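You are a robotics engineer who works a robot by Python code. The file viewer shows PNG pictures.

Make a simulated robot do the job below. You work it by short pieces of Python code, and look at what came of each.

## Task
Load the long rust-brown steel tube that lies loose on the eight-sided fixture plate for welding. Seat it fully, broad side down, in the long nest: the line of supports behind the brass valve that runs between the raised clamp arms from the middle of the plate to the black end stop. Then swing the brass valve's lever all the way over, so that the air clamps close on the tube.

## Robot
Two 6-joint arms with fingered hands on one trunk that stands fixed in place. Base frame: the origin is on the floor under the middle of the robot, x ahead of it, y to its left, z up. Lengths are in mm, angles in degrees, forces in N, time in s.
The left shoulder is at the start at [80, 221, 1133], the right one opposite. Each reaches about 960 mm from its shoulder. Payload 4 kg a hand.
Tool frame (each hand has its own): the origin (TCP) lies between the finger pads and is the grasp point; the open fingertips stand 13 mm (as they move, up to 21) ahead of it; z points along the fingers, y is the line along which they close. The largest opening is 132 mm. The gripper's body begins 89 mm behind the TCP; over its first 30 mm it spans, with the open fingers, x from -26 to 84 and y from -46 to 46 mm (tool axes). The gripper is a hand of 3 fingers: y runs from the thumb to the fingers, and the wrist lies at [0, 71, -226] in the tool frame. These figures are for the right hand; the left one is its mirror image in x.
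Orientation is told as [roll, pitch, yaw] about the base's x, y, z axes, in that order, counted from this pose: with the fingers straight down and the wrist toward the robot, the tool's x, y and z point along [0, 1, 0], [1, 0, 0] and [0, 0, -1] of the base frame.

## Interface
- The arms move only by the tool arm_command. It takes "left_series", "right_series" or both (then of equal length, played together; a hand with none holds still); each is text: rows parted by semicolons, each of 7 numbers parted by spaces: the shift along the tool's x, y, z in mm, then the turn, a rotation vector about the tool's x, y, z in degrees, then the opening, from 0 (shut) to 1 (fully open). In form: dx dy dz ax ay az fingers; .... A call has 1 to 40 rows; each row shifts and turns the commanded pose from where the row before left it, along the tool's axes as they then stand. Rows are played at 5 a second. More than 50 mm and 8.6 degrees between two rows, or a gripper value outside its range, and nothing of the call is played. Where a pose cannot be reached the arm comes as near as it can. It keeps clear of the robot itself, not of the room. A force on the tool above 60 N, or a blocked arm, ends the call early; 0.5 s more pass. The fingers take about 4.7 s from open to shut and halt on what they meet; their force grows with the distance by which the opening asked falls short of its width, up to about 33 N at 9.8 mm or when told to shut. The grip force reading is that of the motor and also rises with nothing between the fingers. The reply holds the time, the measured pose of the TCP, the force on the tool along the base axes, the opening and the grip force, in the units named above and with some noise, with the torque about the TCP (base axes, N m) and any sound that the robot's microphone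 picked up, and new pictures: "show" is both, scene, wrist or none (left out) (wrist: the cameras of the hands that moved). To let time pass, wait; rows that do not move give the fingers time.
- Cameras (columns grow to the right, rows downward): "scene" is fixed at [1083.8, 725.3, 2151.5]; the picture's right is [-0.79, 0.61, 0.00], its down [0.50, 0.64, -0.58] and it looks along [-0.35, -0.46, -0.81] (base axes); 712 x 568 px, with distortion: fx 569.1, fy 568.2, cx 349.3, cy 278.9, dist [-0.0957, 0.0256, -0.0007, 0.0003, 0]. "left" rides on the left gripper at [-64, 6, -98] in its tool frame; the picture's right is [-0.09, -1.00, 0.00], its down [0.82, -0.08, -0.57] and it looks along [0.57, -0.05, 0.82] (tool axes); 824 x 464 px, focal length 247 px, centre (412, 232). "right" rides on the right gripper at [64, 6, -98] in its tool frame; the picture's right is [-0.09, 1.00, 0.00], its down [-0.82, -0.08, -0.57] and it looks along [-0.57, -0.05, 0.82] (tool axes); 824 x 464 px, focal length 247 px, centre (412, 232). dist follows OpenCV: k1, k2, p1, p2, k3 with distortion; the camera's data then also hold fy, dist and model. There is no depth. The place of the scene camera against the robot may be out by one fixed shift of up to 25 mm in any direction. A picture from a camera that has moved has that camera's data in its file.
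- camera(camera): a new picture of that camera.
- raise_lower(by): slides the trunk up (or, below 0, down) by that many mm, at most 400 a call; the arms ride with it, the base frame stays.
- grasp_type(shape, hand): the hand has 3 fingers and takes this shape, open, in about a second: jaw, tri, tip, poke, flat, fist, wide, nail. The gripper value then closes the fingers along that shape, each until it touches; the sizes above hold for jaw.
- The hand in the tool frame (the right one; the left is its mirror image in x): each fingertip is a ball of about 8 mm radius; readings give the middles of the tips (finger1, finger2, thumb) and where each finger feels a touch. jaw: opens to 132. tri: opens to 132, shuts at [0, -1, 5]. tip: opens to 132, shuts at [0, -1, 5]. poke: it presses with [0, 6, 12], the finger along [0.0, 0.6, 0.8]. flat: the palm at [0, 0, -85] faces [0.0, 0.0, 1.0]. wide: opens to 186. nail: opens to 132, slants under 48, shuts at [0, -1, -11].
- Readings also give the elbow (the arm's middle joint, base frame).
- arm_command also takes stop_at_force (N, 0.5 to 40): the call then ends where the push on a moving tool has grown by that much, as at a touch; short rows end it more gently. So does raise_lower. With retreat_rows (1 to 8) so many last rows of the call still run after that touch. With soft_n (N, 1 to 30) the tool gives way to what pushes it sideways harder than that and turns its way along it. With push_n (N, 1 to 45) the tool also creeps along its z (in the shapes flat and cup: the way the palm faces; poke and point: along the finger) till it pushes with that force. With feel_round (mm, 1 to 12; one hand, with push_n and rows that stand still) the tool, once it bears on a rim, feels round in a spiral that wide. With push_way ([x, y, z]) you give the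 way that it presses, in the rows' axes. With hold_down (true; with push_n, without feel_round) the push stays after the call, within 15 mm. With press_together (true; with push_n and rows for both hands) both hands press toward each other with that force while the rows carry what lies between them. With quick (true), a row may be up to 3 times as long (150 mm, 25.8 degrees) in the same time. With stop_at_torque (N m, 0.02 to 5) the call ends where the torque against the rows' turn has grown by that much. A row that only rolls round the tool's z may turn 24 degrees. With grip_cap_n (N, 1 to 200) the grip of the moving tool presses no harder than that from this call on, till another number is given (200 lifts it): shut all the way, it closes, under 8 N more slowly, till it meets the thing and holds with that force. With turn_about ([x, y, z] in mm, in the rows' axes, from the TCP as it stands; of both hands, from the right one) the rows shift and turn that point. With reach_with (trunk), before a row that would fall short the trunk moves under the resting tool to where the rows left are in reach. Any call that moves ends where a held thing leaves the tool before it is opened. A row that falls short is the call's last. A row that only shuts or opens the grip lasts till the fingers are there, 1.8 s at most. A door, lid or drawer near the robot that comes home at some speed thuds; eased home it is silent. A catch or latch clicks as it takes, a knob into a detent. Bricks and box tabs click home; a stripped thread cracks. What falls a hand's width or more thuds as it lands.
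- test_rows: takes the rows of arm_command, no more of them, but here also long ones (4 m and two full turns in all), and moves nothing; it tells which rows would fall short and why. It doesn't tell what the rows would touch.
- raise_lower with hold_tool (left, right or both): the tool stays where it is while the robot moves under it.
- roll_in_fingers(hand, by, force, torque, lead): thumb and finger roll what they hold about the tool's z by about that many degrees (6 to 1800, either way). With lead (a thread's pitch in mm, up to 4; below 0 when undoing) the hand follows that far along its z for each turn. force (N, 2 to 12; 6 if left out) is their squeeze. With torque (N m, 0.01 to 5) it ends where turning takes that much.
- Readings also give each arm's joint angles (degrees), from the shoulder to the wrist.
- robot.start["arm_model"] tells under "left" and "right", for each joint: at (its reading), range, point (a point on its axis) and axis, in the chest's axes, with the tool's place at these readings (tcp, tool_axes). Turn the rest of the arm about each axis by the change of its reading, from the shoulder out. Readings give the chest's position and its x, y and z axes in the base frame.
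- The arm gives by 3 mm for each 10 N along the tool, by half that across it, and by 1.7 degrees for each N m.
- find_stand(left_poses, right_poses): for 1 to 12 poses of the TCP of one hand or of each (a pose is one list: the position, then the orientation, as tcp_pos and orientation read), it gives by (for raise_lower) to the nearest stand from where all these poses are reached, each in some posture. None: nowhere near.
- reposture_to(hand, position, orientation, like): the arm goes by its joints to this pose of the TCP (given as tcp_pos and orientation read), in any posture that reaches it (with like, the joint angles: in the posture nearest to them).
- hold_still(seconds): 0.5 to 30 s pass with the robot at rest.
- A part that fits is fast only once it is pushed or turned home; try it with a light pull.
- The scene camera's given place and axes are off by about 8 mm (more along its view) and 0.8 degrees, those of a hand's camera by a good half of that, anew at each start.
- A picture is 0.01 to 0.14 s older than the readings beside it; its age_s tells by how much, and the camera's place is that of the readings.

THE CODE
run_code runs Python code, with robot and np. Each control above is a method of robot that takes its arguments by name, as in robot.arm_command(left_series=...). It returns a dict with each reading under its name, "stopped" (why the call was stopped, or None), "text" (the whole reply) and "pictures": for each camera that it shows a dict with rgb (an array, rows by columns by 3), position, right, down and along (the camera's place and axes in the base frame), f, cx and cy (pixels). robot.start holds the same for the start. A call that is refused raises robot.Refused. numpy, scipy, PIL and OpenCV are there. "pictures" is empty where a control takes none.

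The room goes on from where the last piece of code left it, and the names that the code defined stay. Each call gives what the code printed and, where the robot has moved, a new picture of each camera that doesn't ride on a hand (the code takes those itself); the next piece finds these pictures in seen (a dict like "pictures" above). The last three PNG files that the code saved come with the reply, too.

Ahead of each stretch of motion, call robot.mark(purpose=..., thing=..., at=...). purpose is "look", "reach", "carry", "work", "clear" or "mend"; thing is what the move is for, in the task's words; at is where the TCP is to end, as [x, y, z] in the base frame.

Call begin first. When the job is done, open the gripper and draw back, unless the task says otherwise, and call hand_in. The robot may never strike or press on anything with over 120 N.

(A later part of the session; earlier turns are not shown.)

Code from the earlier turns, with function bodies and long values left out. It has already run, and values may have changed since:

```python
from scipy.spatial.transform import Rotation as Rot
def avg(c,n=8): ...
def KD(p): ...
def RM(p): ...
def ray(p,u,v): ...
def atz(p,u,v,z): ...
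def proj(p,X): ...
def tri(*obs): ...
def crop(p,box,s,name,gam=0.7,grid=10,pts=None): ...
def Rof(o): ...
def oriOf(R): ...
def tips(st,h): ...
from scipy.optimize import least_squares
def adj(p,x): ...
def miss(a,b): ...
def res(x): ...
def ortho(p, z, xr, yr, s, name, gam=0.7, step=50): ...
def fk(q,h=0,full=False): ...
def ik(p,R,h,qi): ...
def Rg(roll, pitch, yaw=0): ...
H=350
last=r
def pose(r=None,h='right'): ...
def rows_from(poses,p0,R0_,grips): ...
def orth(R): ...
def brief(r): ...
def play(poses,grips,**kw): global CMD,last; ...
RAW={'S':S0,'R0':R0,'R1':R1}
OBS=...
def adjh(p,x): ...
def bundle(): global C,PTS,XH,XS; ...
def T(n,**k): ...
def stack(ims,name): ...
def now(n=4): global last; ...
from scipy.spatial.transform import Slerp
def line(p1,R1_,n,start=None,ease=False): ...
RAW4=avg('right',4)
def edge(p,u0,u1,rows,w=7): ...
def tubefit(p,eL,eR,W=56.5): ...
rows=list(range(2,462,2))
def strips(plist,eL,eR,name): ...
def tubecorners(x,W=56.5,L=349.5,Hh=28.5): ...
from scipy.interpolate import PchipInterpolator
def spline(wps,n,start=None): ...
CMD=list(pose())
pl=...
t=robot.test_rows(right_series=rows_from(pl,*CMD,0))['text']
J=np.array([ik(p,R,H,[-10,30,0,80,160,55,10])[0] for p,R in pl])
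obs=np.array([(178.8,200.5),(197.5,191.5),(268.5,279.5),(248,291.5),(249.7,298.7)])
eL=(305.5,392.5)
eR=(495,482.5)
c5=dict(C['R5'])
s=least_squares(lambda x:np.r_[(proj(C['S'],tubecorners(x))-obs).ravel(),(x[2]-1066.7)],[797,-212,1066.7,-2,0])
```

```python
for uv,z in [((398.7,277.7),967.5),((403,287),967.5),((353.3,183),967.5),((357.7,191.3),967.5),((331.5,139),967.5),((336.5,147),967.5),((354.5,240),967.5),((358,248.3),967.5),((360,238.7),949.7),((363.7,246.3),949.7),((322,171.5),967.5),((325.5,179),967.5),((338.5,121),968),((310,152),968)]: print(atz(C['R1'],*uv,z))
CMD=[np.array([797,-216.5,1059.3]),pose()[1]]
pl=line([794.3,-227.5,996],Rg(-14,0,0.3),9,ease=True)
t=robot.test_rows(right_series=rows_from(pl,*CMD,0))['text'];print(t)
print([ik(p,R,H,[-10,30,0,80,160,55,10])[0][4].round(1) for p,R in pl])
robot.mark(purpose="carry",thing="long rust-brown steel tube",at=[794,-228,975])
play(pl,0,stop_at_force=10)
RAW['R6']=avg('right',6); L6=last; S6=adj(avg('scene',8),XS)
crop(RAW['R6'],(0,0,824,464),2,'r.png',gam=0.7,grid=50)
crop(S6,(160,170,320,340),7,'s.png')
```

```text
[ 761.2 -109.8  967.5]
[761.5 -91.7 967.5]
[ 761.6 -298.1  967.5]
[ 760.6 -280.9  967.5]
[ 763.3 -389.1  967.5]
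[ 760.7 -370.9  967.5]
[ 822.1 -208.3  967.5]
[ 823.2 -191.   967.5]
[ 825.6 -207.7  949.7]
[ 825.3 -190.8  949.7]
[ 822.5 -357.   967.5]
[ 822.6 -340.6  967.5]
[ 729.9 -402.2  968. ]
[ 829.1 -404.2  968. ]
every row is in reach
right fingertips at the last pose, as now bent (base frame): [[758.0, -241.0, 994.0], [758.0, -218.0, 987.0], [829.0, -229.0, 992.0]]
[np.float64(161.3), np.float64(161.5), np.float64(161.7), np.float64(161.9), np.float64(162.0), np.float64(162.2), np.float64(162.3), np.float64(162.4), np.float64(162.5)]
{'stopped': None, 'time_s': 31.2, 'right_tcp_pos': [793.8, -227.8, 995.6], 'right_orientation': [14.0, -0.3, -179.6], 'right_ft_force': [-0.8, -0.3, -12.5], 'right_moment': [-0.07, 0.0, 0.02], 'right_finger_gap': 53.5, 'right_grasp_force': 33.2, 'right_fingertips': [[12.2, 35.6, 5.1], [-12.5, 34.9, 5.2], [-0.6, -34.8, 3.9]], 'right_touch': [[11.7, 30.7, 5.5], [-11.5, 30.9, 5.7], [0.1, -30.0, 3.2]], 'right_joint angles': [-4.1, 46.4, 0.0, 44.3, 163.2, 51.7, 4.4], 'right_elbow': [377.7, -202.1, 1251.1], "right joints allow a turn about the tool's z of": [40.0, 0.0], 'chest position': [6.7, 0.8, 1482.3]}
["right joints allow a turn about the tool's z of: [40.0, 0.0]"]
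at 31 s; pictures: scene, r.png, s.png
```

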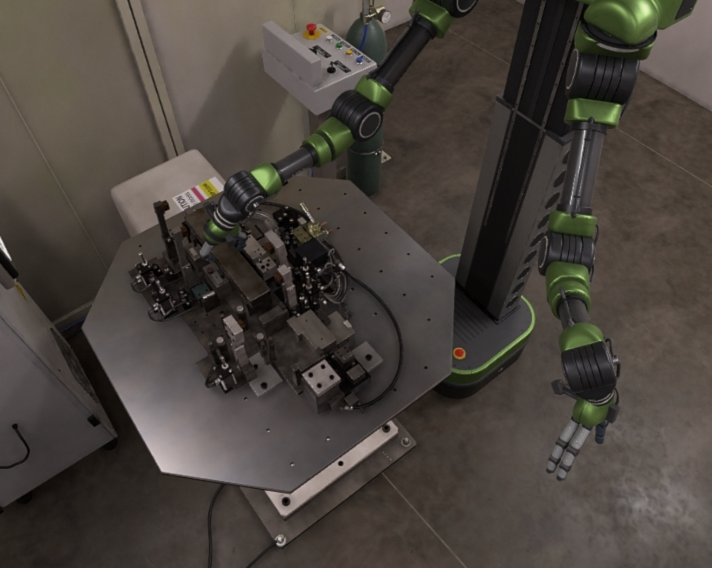

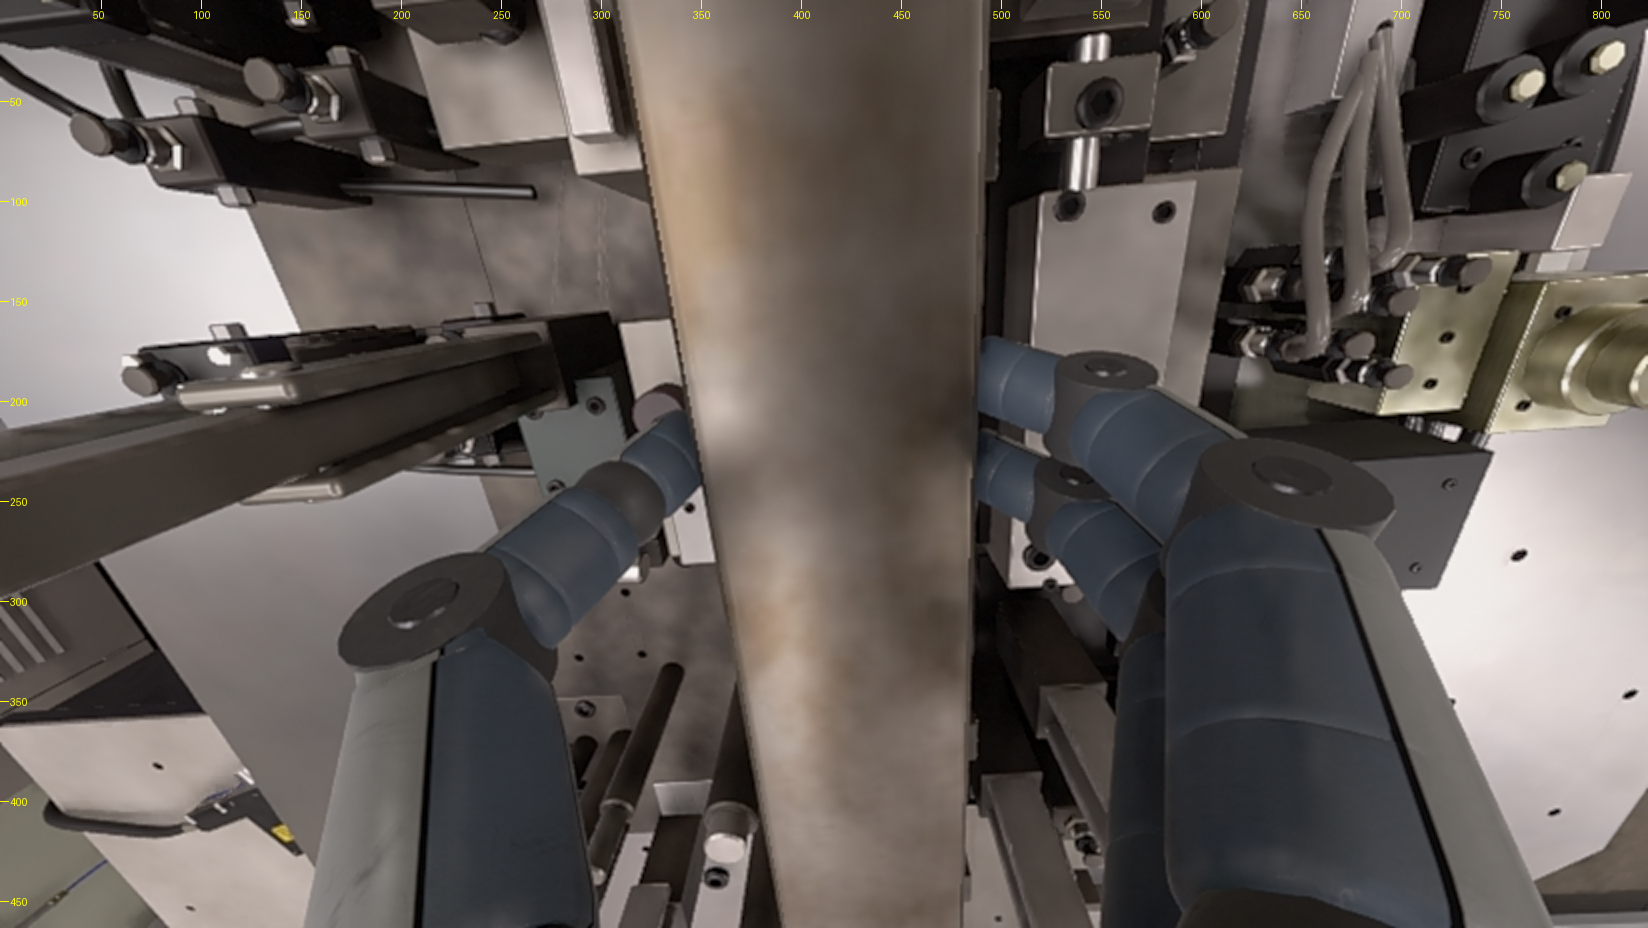

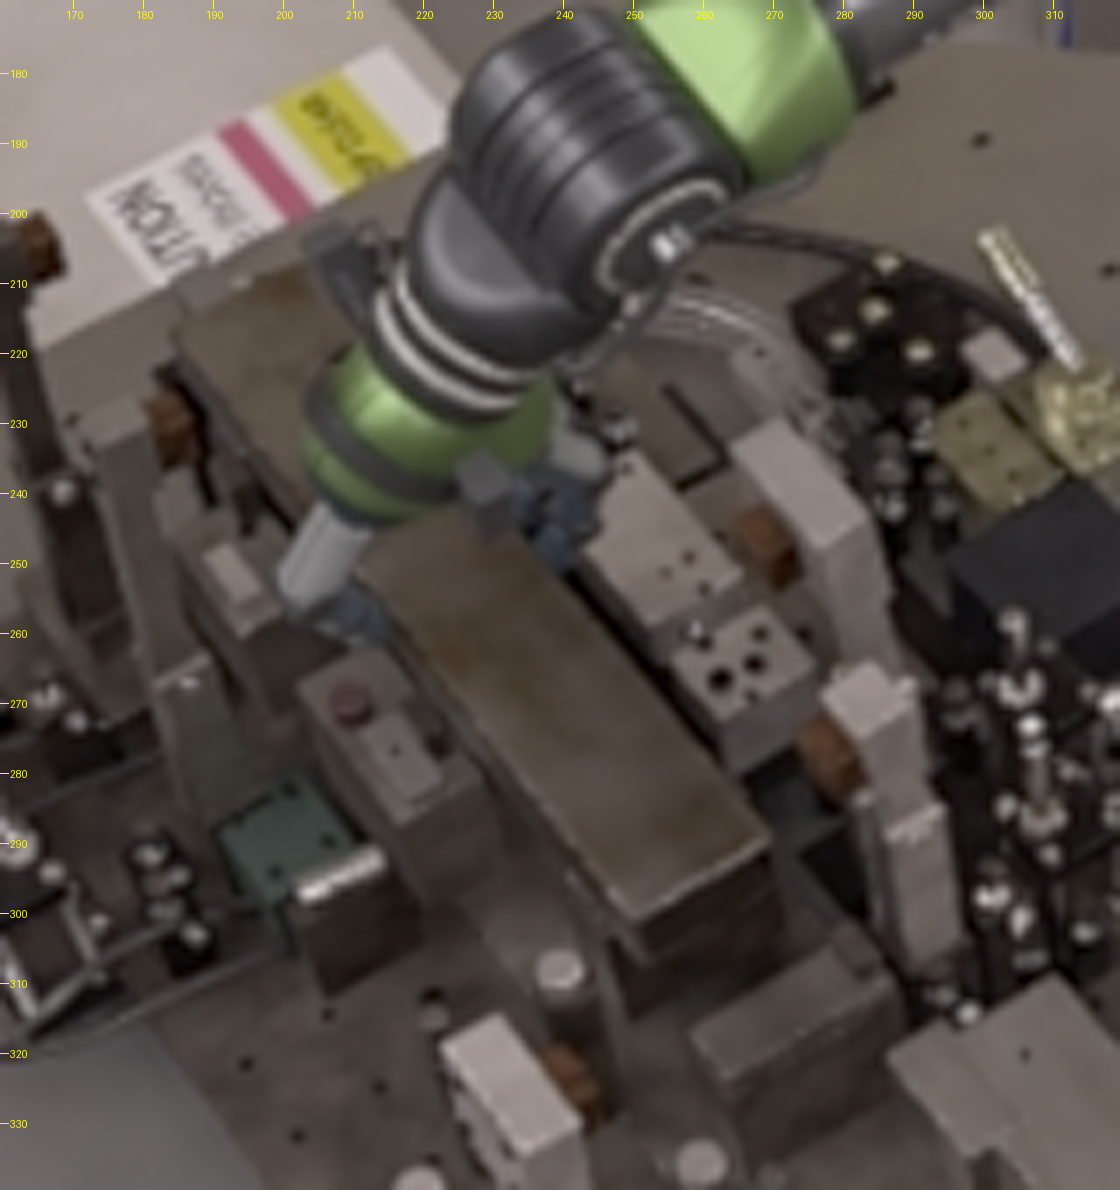

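```python
for n,uv in dict(w3=(581.5,105.5),b1=(715,191.5),b2=(723.3,168.3),k2=(763,41.7),k4=(784.5,88),hC=(759.3,277),gr2=(297.3,202.3),gr1=(278,243.5)).items():
    print(n,proj(adjh(RAW['R6'],XH),PTS[n]),uv)
for n,uv in dict(w3=(581.5,105.5),b1=(715,191.5),b2=(723.3,168.3),hC=(759.3,277),gr2=(297.3,202.3),gr1=(278,243.5)).items(): OBS[n]['R6']=uv
import io,contextlib
with contextlib.redirect_stdout(io.StringIO()) as f: bundle()
print(f.getvalue().split('\n')[0])
strips([RAW['R5'],RAW['R6']],(309,389),(491,483),'r.png')
print([atz(C['R6'],*uv,967.5) for uv in [(499.5,44),(498.7,90),(488.7,360),(488.3,378)]])
obs=np.array([(183.7,216.5),(269,289.3),(250,300.7),(251.5,307.3)])
s=least_squares(lambda x:np.r_[(proj(C['S'],tubecorners(x)[[0,2,3,4]])-obs).ravel(),(x[2]-1003.5)],[797,-212,1003,-2,0]);print(s.x,s.fun)
```

```text
w3 [[583.8 106.4]] (581.5, 105.5)
b1 [[717.1 192.7]] (715, 191.5)
b2 [[725.4 169.6]] (723.3, 168.3)
k2 [[806.6  28.5]] (763, 41.7)
k4 [[789.   88.6]] (784.5, 88)
hC [[760.7 278.6]] (759.3, 277)
gr2 [[296.7 203.2]] (297.3, 202.3)
gr1 [[277.6 244.4]] (278, 243.5)
cost 10.39501309292708 [-3.08, -15.41, -9.69, -0.68, -0.2, 0.48] [-0.53, 0.42, 7.16, 0.19, 0.13, 0.02]
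[array([ 751. , -298.9,  967.5]), array([ 750.6, -281. ,  967.5]), array([ 750.7, -111.8,  967.5]), array([750.6, -94. , 967.5])]
[ 793.5 -223.8 1003.5    0.3   -0. ] [-0.  -0.   0.4 -0.1 -0.3  0.1 -0.   0.  -0. ]
at 31 s; pictures: r.png
```

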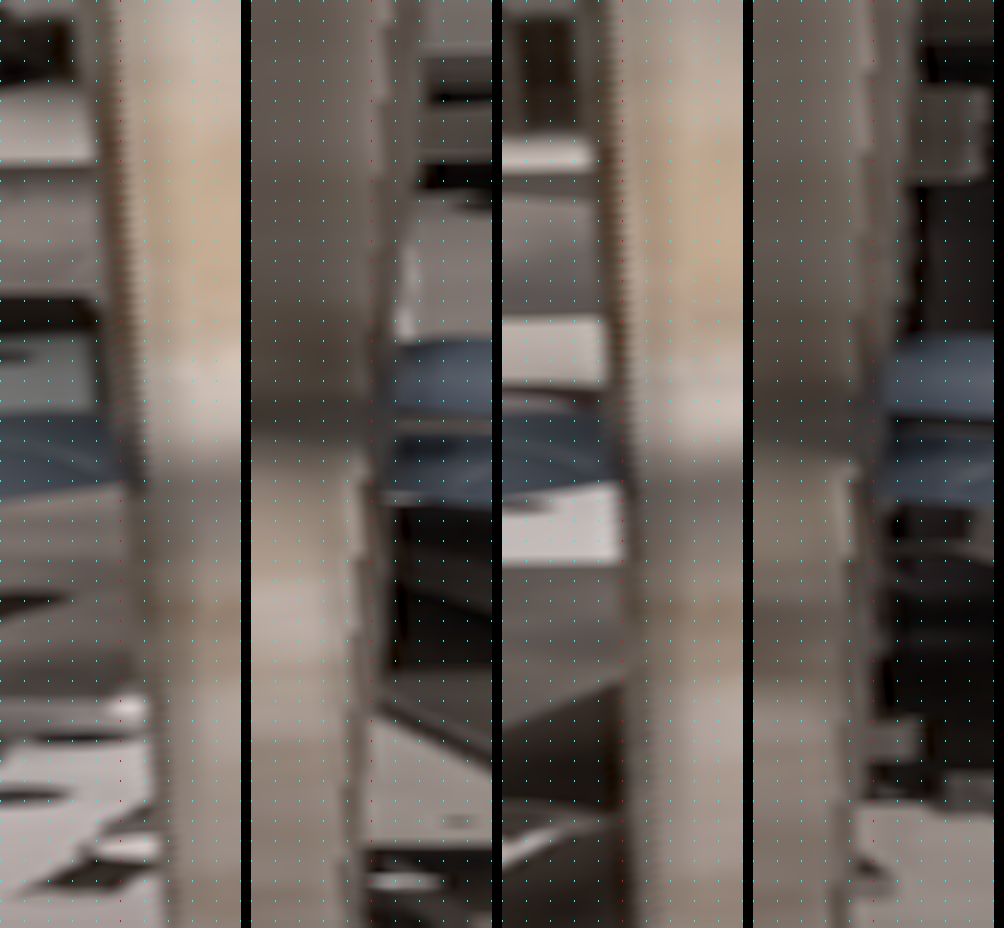

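```python
c6=dict(C['R6']);c6['adj']=1
for W in (57,58): print(tubefit(c6,(305.8,390.2),(494.6,480.3),W=W))
print(C['R6']['position'],adjh(RAW['R6'],XH)['position'])
```

```text
{'yaw': np.float64(-0.27), 'tilt': np.float64(0.19), 'top': array([ 792.9, -263.3, 1005. ]), 'h': np.float64(94.8)}
{'yaw': np.float64(-0.27), 'tilt': np.float64(0.19), 'top': array([ 792.9, -263.3, 1003.3]), 'h': np.float64(96.5)}
[ 791.  -263.6 1099.8] [ 791.1 -263.8 1099. ]
at 31 s; pictures: none, as the robot has not moved
```

```python
robot.mark(purpose="carry",thing="long rust-brown steel tube",at=[793,-228,975])
a=line([793.3,-227.5,990],Rg(-14.2,0,0.62),2); b=line([793.3,-227.5,972],Rg(-14.2,0,0.62),12,start=a[-1])
play(a+b,0,stop_at_force=8)
R7=avg('right',6); L7=last; S7=adj(avg('scene',8),XS)
crop(R7,(0,0,824,464),2,'r.png',gam=0.7,grid=50)
crop(S7,(160,170,320,340),7,'s.png')
```

```text
{'stopped': "stopped in row 14 (right hand): the force on the tool changed by as much as was asked; the commanded pose now lies on the row's line, as far along as the tool got", 'time_s': 34.9, 'right_tcp_pos': [792.8, -228.4, 975.4], 'right_orientation': [14.0, -0.3, -179.6], 'right_ft_force': [0.9, 0.2, -9.1], 'right_moment': [-0.12, -0.01, 0.0], 'right_finger_gap': 53.4, 'right_grasp_force': 32.9, 'right_fingertips': [[11.8, 34.8, 4.7], [-12.5, 34.9, 5.2], [-0.6, -34.8, 3.9]], 'right_touch': [[12.4, 30.4, 4.5], [-11.5, 30.2, 5.0], [0.3, -30.0, 3.5]], 'right_joint angles': [-4.2, 46.8, 0.0, 40.2, 162.2, 48.2, 5.9], 'right_elbow': [375.4, -201.4, 1253.9], "right joints allow a turn about the tool's z of": [30.0, 0.0], 'chest position': [6.2, 0.8, 1482.2]}
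["right joints allow a turn about the tool's z of: [30.0, 0.0]", "stopped in row 14 (right hand): the force on the tool changed by as much as was asked; the commanded pose now lies on the row's line, as far along as the tool got"]
at 35 s; pictures: scene, r.png, s.png
```

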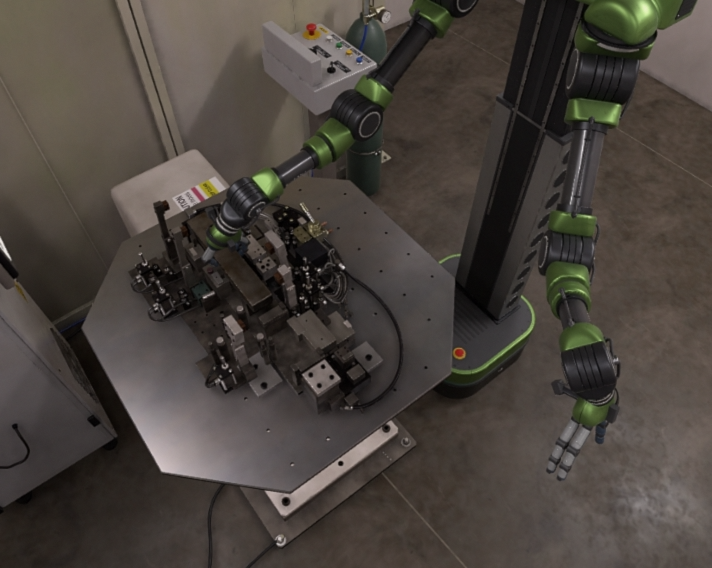

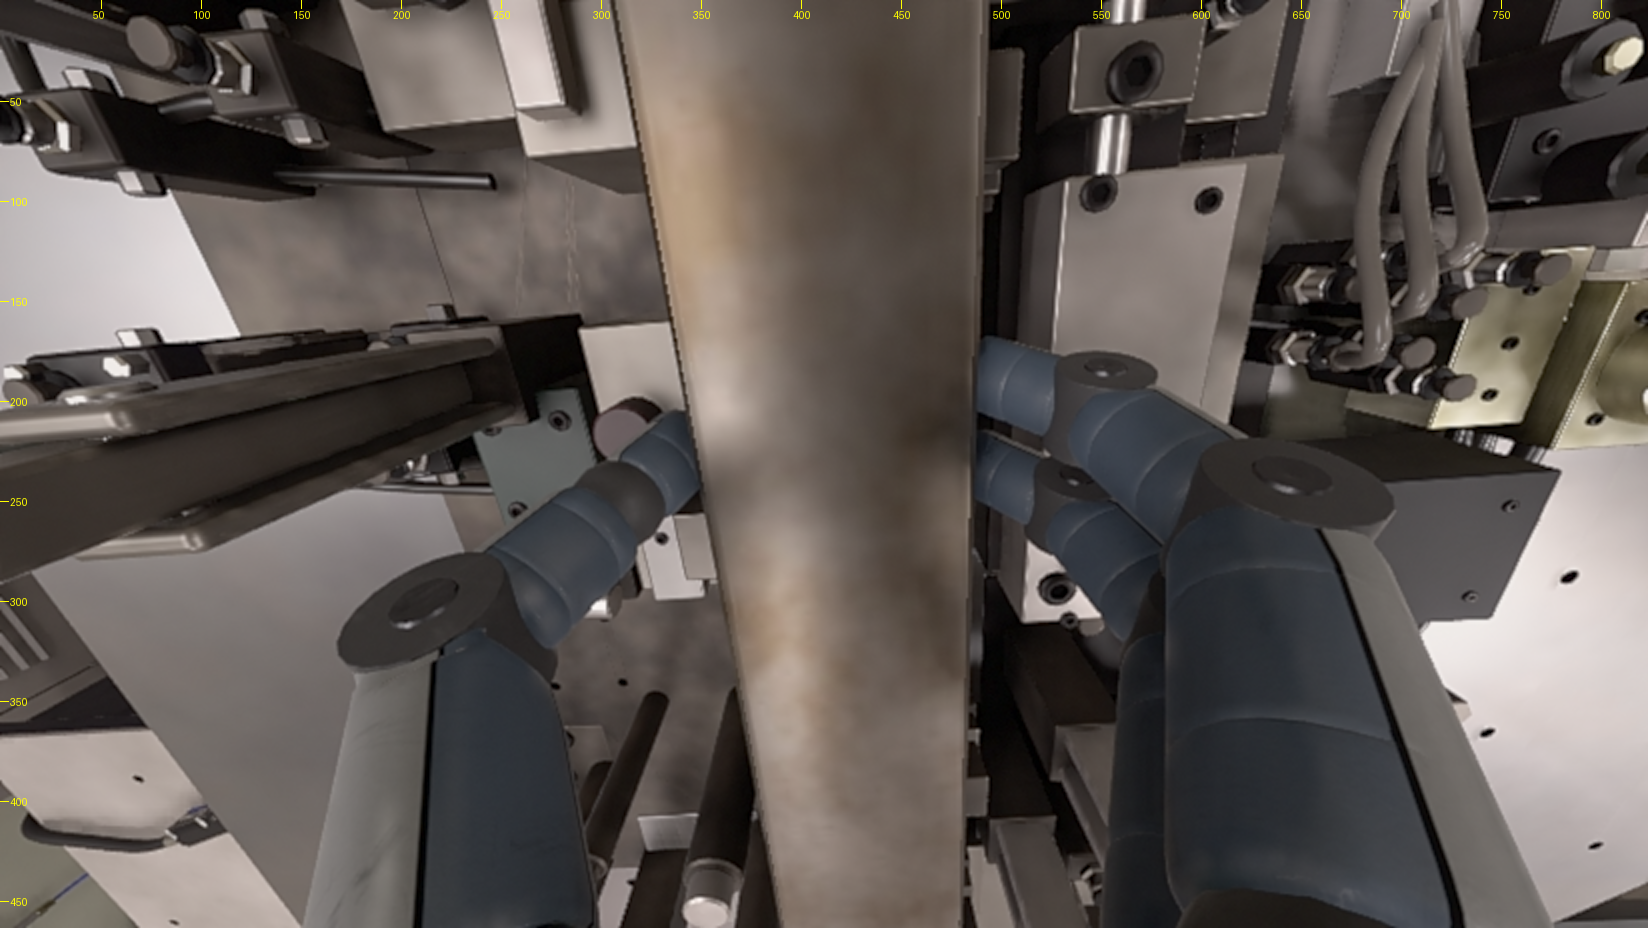

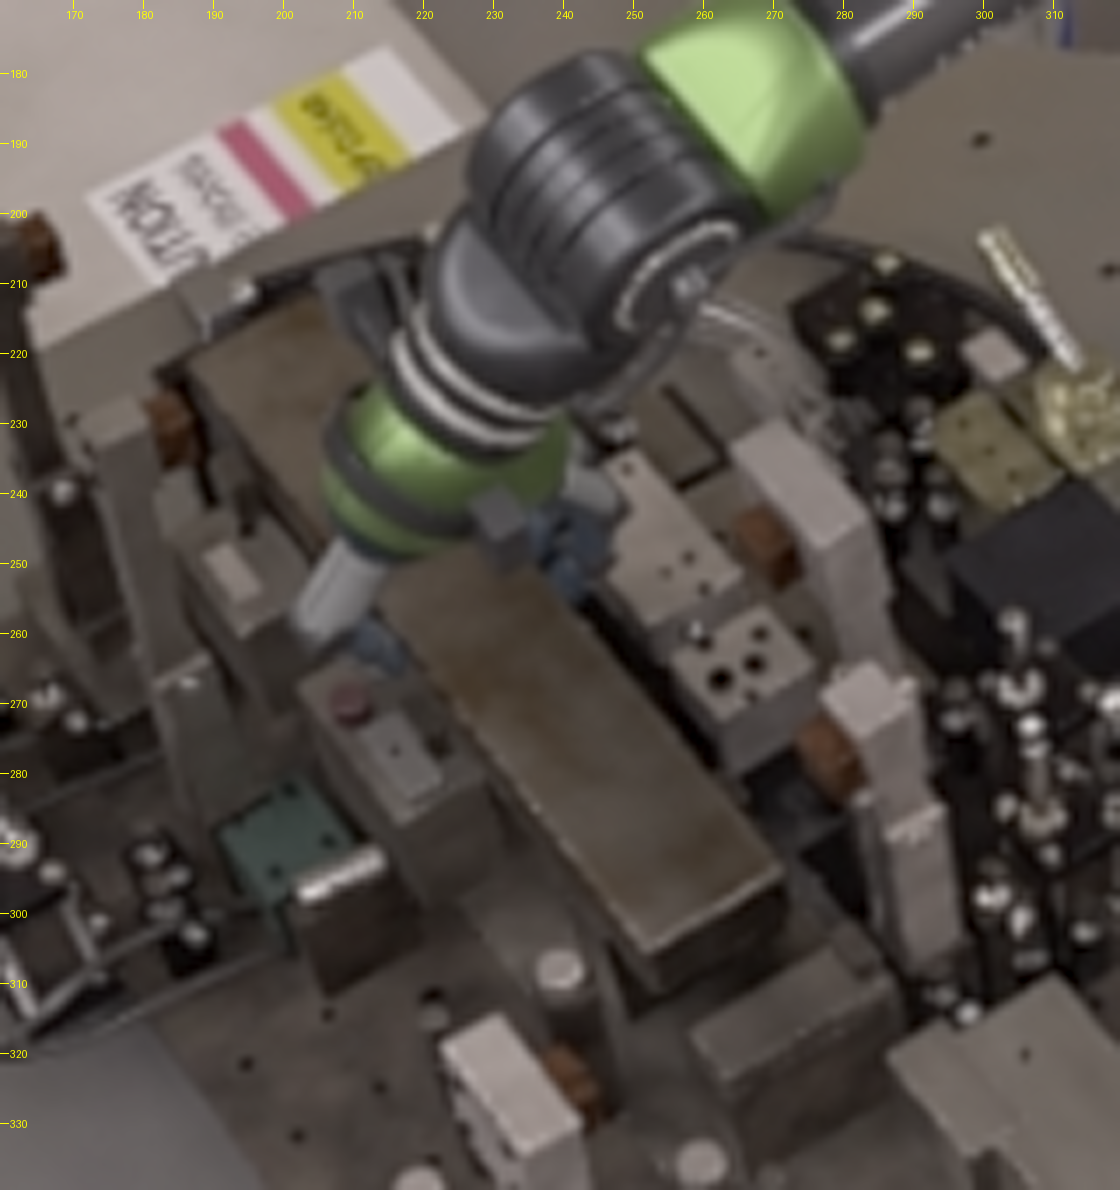

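```python
robot.mark(purpose="carry",thing="long rust-brown steel tube",at=[793,-233,975])
play(line(CMD[0]+[0,-10,-0.4],CMD[1],10),0,stop_at_force=9)
R8=avg('right',6); L8=last; S8=adj(avg('scene',8),XS)
crop(R8,(0,0,824,464),2,'r.png',gam=0.7,grid=50)
crop(S8,(160,170,320,340),7,'s.png')
```

```text
{'stopped': None, 'time_s': 37.1, 'right_tcp_pos': [792.8, -233.8, 975.9], 'right_orientation': [13.9, -0.3, -179.6], 'right_ft_force': [-0.4, 6.4, -12.1], 'right_moment': [-0.05, -0.01, -0.03], 'right_finger_gap': 53.4, 'right_grasp_force': 33.0, 'right_fingertips': [[11.8, 34.8, 4.7], [-12.5, 34.9, 5.2], [-0.6, -34.8, 3.9]], 'right_touch': [[12.4, 30.5, 4.7], [-11.1, 29.7, 4.6], [0.6, -30.1, 3.4]], 'right_joint angles': [-3.4, 46.7, 0.0, 40.4, 163.0, 48.0, 4.9], 'right_elbow': [377.1, -204.1, 1254.5], "right joints allow a turn about the tool's z of": [30.0, 0.0], 'chest position': [7.8, 2.8, 1483.6]}
["right joints allow a turn about the tool's z of: [30.0, 0.0]"]
at 37 s; pictures: scene, r.png, s.png
```

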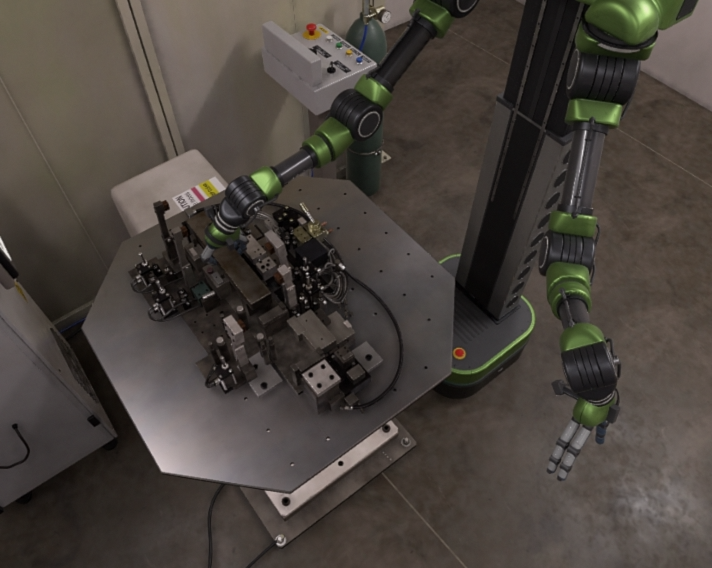

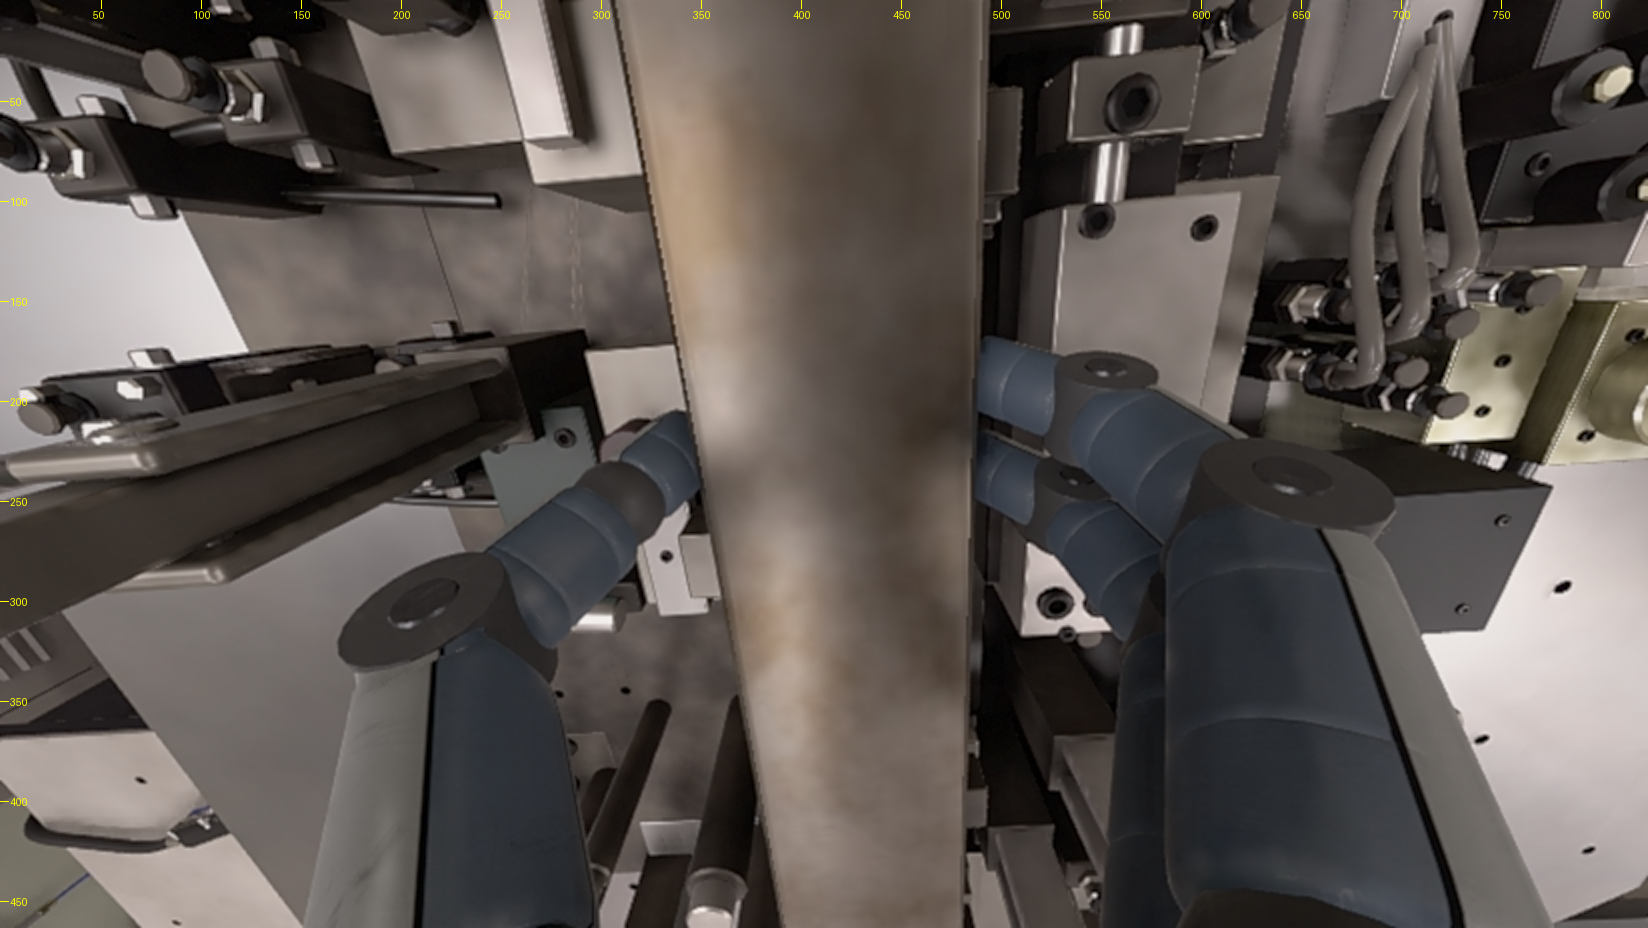

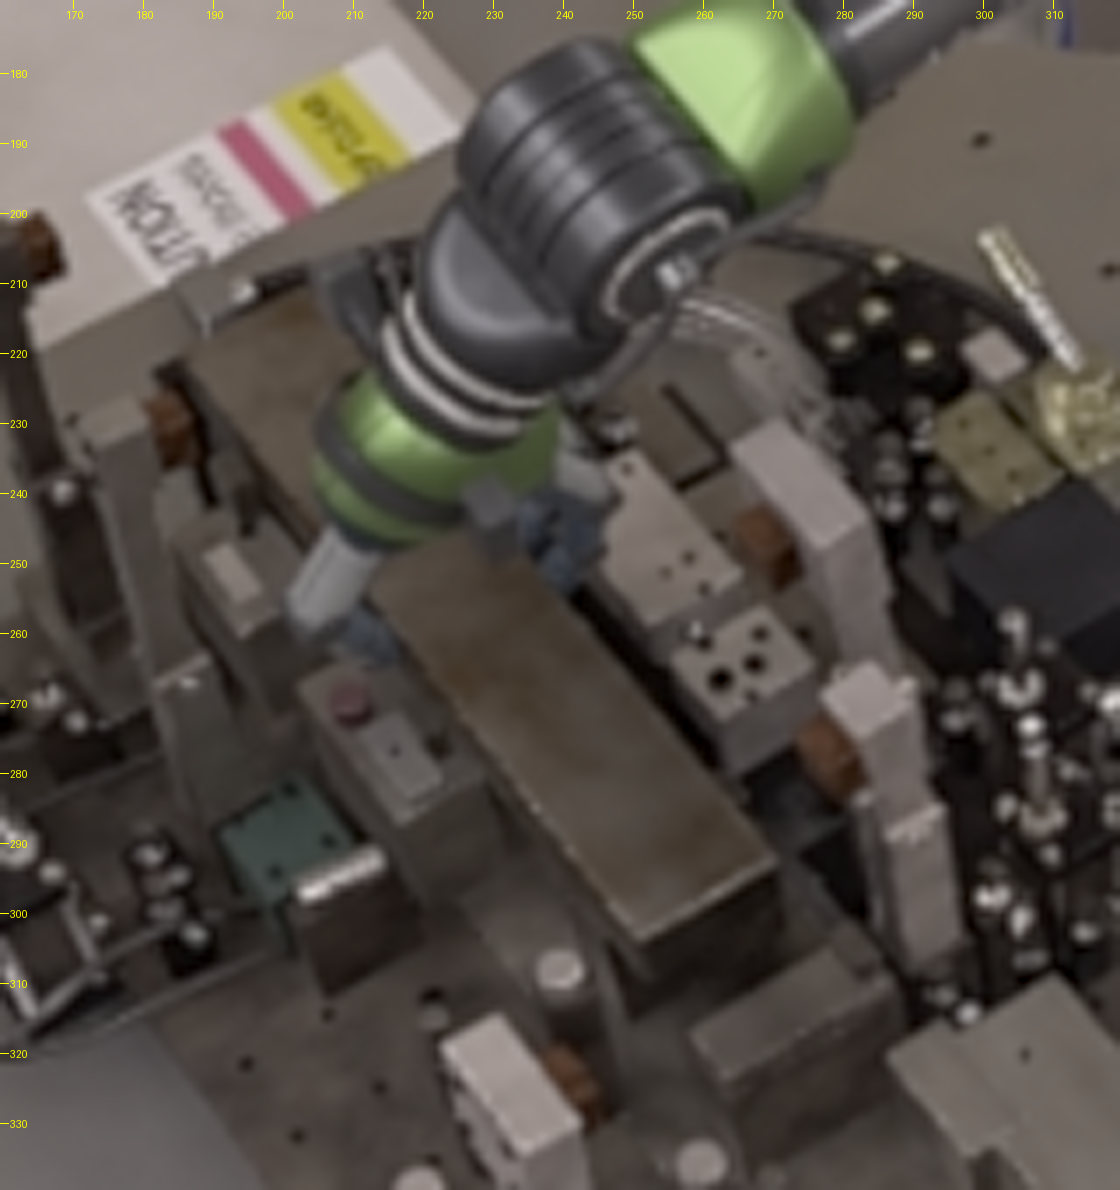

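```python
crop(C['R5'],(640,40,824,200),7,'r.png',gam=0.8,grid=10)
T('tip',R1=(477.8,103),R5=(804,64.5),S=(301.3,202.7));T('handle start',R1=(489,124.5),R5=(768,112));T('rod base',R1=(502,149.5),R5=(737,159));T('hub',R1=(502.8,150.3),R5=(737,158))
T('v3',R1=(502.8,166.5),R5=(687.3,178.7));T('v4',R1=(492,145.5),R5=(696.6,142.3));print(PTS['v1'],PTS['v2'])
T('greyblk',R1=(483.3,136.5),R5=(690.5,117));
stack([ortho(C[c],950,(430,640),(-340,-60),3.2,None,gam=0.7,step=20) for c in ['R1','S']],'r2.png')
```

```text
tip [ 519.4 -278.9  957.9] [0.8, 1.2, 1.8]
handle start [ 521.5 -250.1  947.2] [0.0, 0.0]
rod base [ 522.6 -214.7  938.2] [0.2, 0.2]
hub [ 522.2 -214.4  937.2] [1.3, 1.3]
v3 [ 535.7 -196.7  915.2] [0.0, 0.0]
v4 [ 535.9 -230.4  915.3] [0.5, 0.5]
[ 509.3 -196.5  915.3] [ 509.  -230.2  915.1]
greyblk [ 541.8 -251.5  909.5] [1.0, 1.0]
at 37 s; pictures: r.png, r2.png
```

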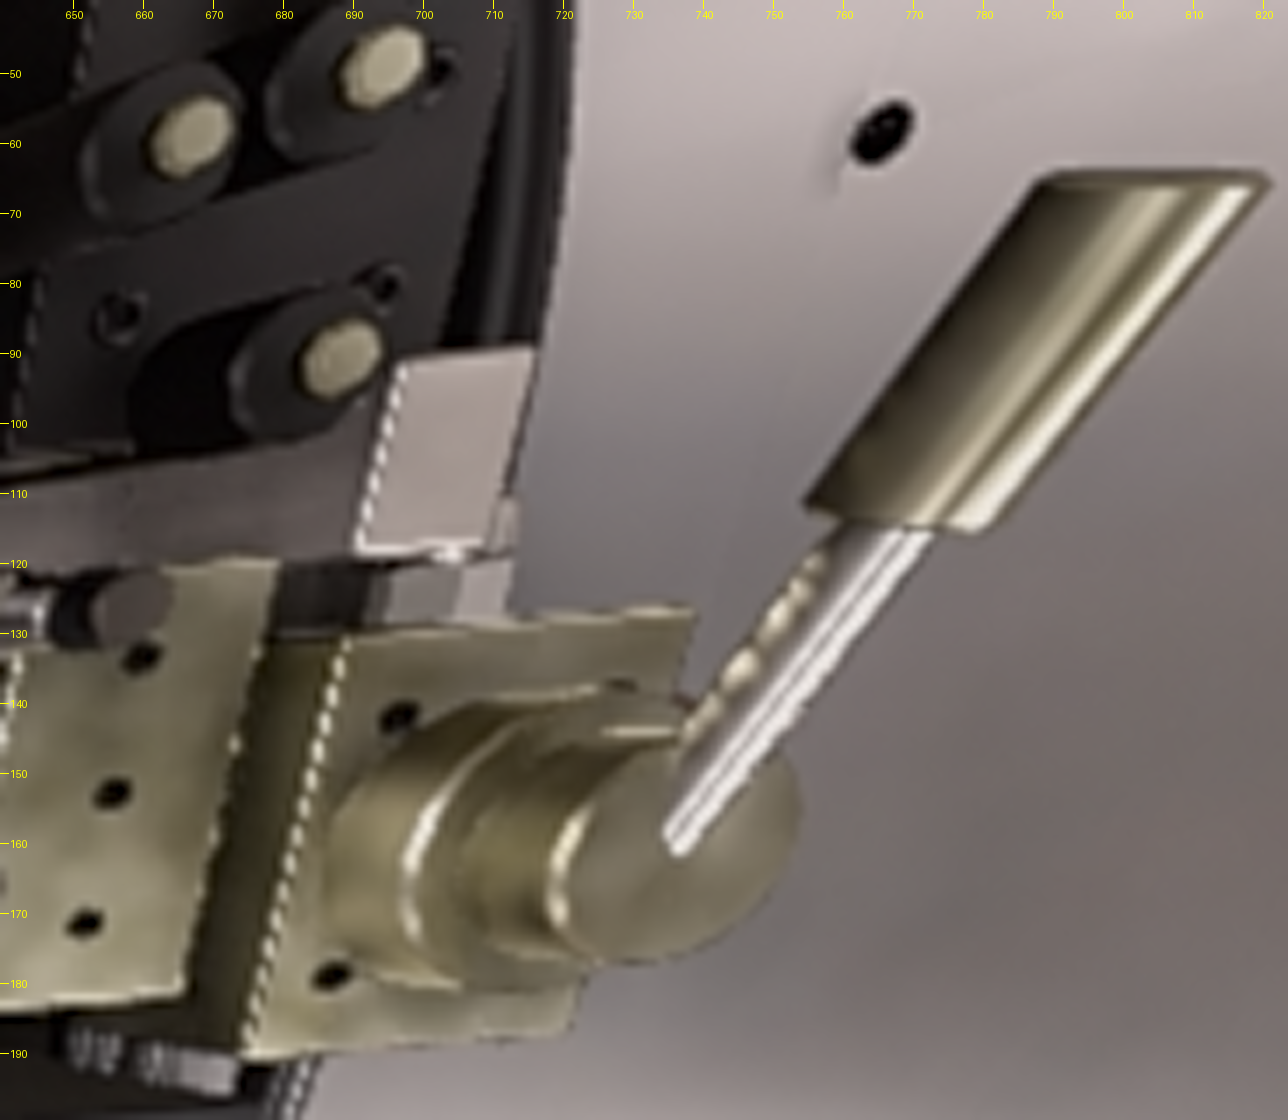

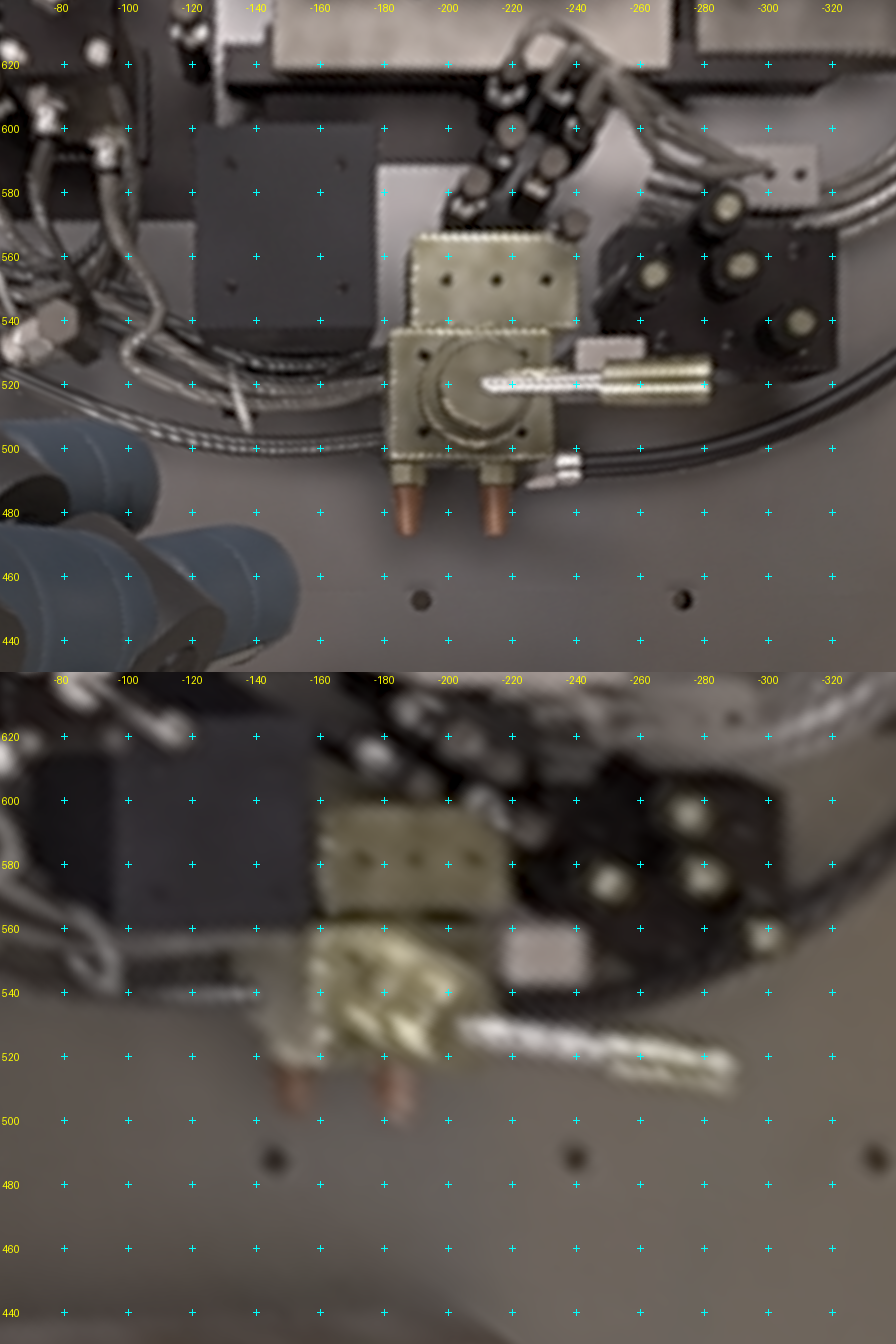

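```python
PIV=np.array([522.4,-213.5,0])
def Rz(a): return Rot.from_euler('z',a,degrees=True).as_matrix()
def leverpose(a,roll=-20,back=0):
    R=Rg(roll,0,0); p=np.array([0,-51,952.5])-R[:,2]*(5+back)
    return PIV+Rz(a)@p,Rz(a)@R
for roll in (-19,-22):
    q=np.array([-10,30,0,80,160,55,10.])
    for a in [10,0,-1,-30,-60,-90,-120,-150,-180]:
        q,e=ik(*leverpose(a,roll),H,q);print(roll,a,q,round(e,1))
    print('pre',ik(*leverpose(-1,roll,45),H,[-10,30,0,80,160,55,10.]))
st0=(np.array([792.8,-235,974.5]),Rg(-14,0,.4))
pl=spline([((790,-229,1012),Rg(-16,0,0)),((700,-236,1035),Rg(-19,0,-1)),((560,-245,1025),Rg(-21,0,-1)),leverpose(-1,-21,45)],22,start=st0)
print([float(ik(p,R,H,[-10,30,0,80,160,55,10])[0][4].round(1)) for p,R in pl]); print(np.array([p for p,R in pl]))
```

```text
-19 10 [ -3.   -1.1   0.  107.8 169.2  64.4 -13.1] 0.0
-19 0 [ -4.9  -0.5   0.  107.1 160.8  67.3  -1. ] 0.0
-19 -1 [ -5.1  -0.4   0.  107.1 160.   67.7   0.2] 0.0
-19 -30 [ -9.3   3.3   0.  102.8 142.8  82.8  29.2] 0.0
-19 -60 [-10.7   8.8   0.   96.  135.2 102.   52.8] 0.0
-19 -90 [ -9.6  14.6   0.   88.3 136.6 120.4  75.7] 0.0
-19 -120 [ -6.5  19.1   0.   81.8 148.5 135.3 103.7] 0.0
-19 -150 [ -2.5  21.5   0.   78.4 172.8 143.1 141.4] 0.0
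-19 -180 [  1.8  21.    0.   79.1 200.9 140.1 182.5] 0.0
pre (array([ -7.3,   1.4,   0. , 112.3, 159.4,  75. ,  -0.3]), np.float64(6.474615479534329e-12))
-22 10 [ -4.8  -1.4   0.  107.4 165.3  63.6 -11.9] 0.0
-22 0 [ -6.6  -0.5   0.  106.4 157.1  67.2   0. ] 0.0
-22 -1 [ -6.8  -0.3   0.  106.2 156.3  67.6   1.2] 0.0
-22 -30 [-10.5   4.3   0.  101.  140.3  83.9  29. ] 0.0
-22 -60 [-11.2  10.4   0.   93.3 133.9 103.3  51.8] 0.0
-22 -90 [ -9.4  16.3   0.   85.3 136.5 121.5  74.3] 0.0
-22 -120 [ -5.8  20.6   0.   79.  149.4 135.9 102.4] 0.0
-22 -150 [ -1.4  22.3   0.   76.4 174.6 143.3 140.3] 0.0
-22 -180 [  3.   21.1   0.   78.3 203.  139.8 181.1] 0.0
pre (array([ -9.4,   1.5,   0. , 111.3, 155.7,  74.9,   0.5]), np.float64(7.124318211593778e-12))
[161.8, 161.6, 161.3, 160.7, 160.6, 160.5, 160.5, 160.2, 159.8, 159.5, 159.3, 159.1, 158.9, 158.6, 158.3, 158.0, 157.7, 157.5, 157.4, 157.2, 157.1, 156.9]
[[ 792.7 -233.5  982.7]
 [ 792.2 -231.6  992.9]
 [ 791.4 -229.8 1003.8]
 [ 790.  -229.  1012.1]
 [ 785.  -229.3 1017.8]
 [ 773.2 -230.2 1023.4]
 [ 755.4 -231.7 1028.4]
 [ 733.7 -233.4 1032.3]
 [ 711.3 -235.2 1034.6]
 [ 691.7 -236.6 1035. ]
 [ 672.2 -238.  1034.6]
 [ 652.3 -239.4 1033.9]
 [ 632.7 -240.7 1032.8]
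 [ 613.7 -241.9 1031.4]
 [ 596.  -243.  1029.8]
 [ 579.8 -244.  1027.9]
 [ 565.5 -244.7 1025.9]
 [ 553.1 -245.3 1023. ]
 [ 542.7 -245.8 1017. ]
 [ 534.1 -246.1 1010.1]
 [ 527.2 -246.4 1003.9]
 [ 521.8 -246.6  999.2]]
at 37 s; pictures: none, as the robot has not moved
```

```python
robot.mark(purpose="clear",thing="long rust-brown steel tube",at=[790,-229,1012])
a=line(CMD[0]+[0,2.0,-1.5],CMD[1],2)
play(a+[a[-1]]*3,[0,0,0.52,0.52,0.52])
R9=avg('right',6); L9=last; S9=adj(avg('scene',8),XS)
crop(R9,(0,0,824,464),2,'r.png',gam=0.7,grid=50)
```

```text
{'stopped': None, 'time_s': 39.0, 'right_tcp_pos': [791.4, -236.1, 974.4], 'right_orientation': [14.1, 0.1, -179.4], 'right_ft_force': [-1.5, -0.6, 2.0], 'right_mean force': [-0.69, -1.12, 0.79], 'right_moment': [-0.04, -0.03, -0.07], 'right_finger_gap': 67.3, 'right_grasp_force': 0.0, 'right_fingertips': [[12.2, 42.3, 4.7], [-12.5, 42.6, 4.1], [-0.1, -42.5, 3.8]], 'right_touch': [None, None, [-4.5, -47.1, 13.0]], 'right_joint angles': [-3.4, 46.8, 0.0, 39.8, 162.6, 47.3, 4.9], 'right_elbow': [380.7, -205.4, 1251.2], "right joints allow a turn about the tool's z of": [30.0, 0.0], 'chest position': [4.8, 0.7, 1481.2]}
["right joints allow a turn about the tool's z of: [30.0, 0.0]"]
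at 39 s; pictures: scene, r.png
```

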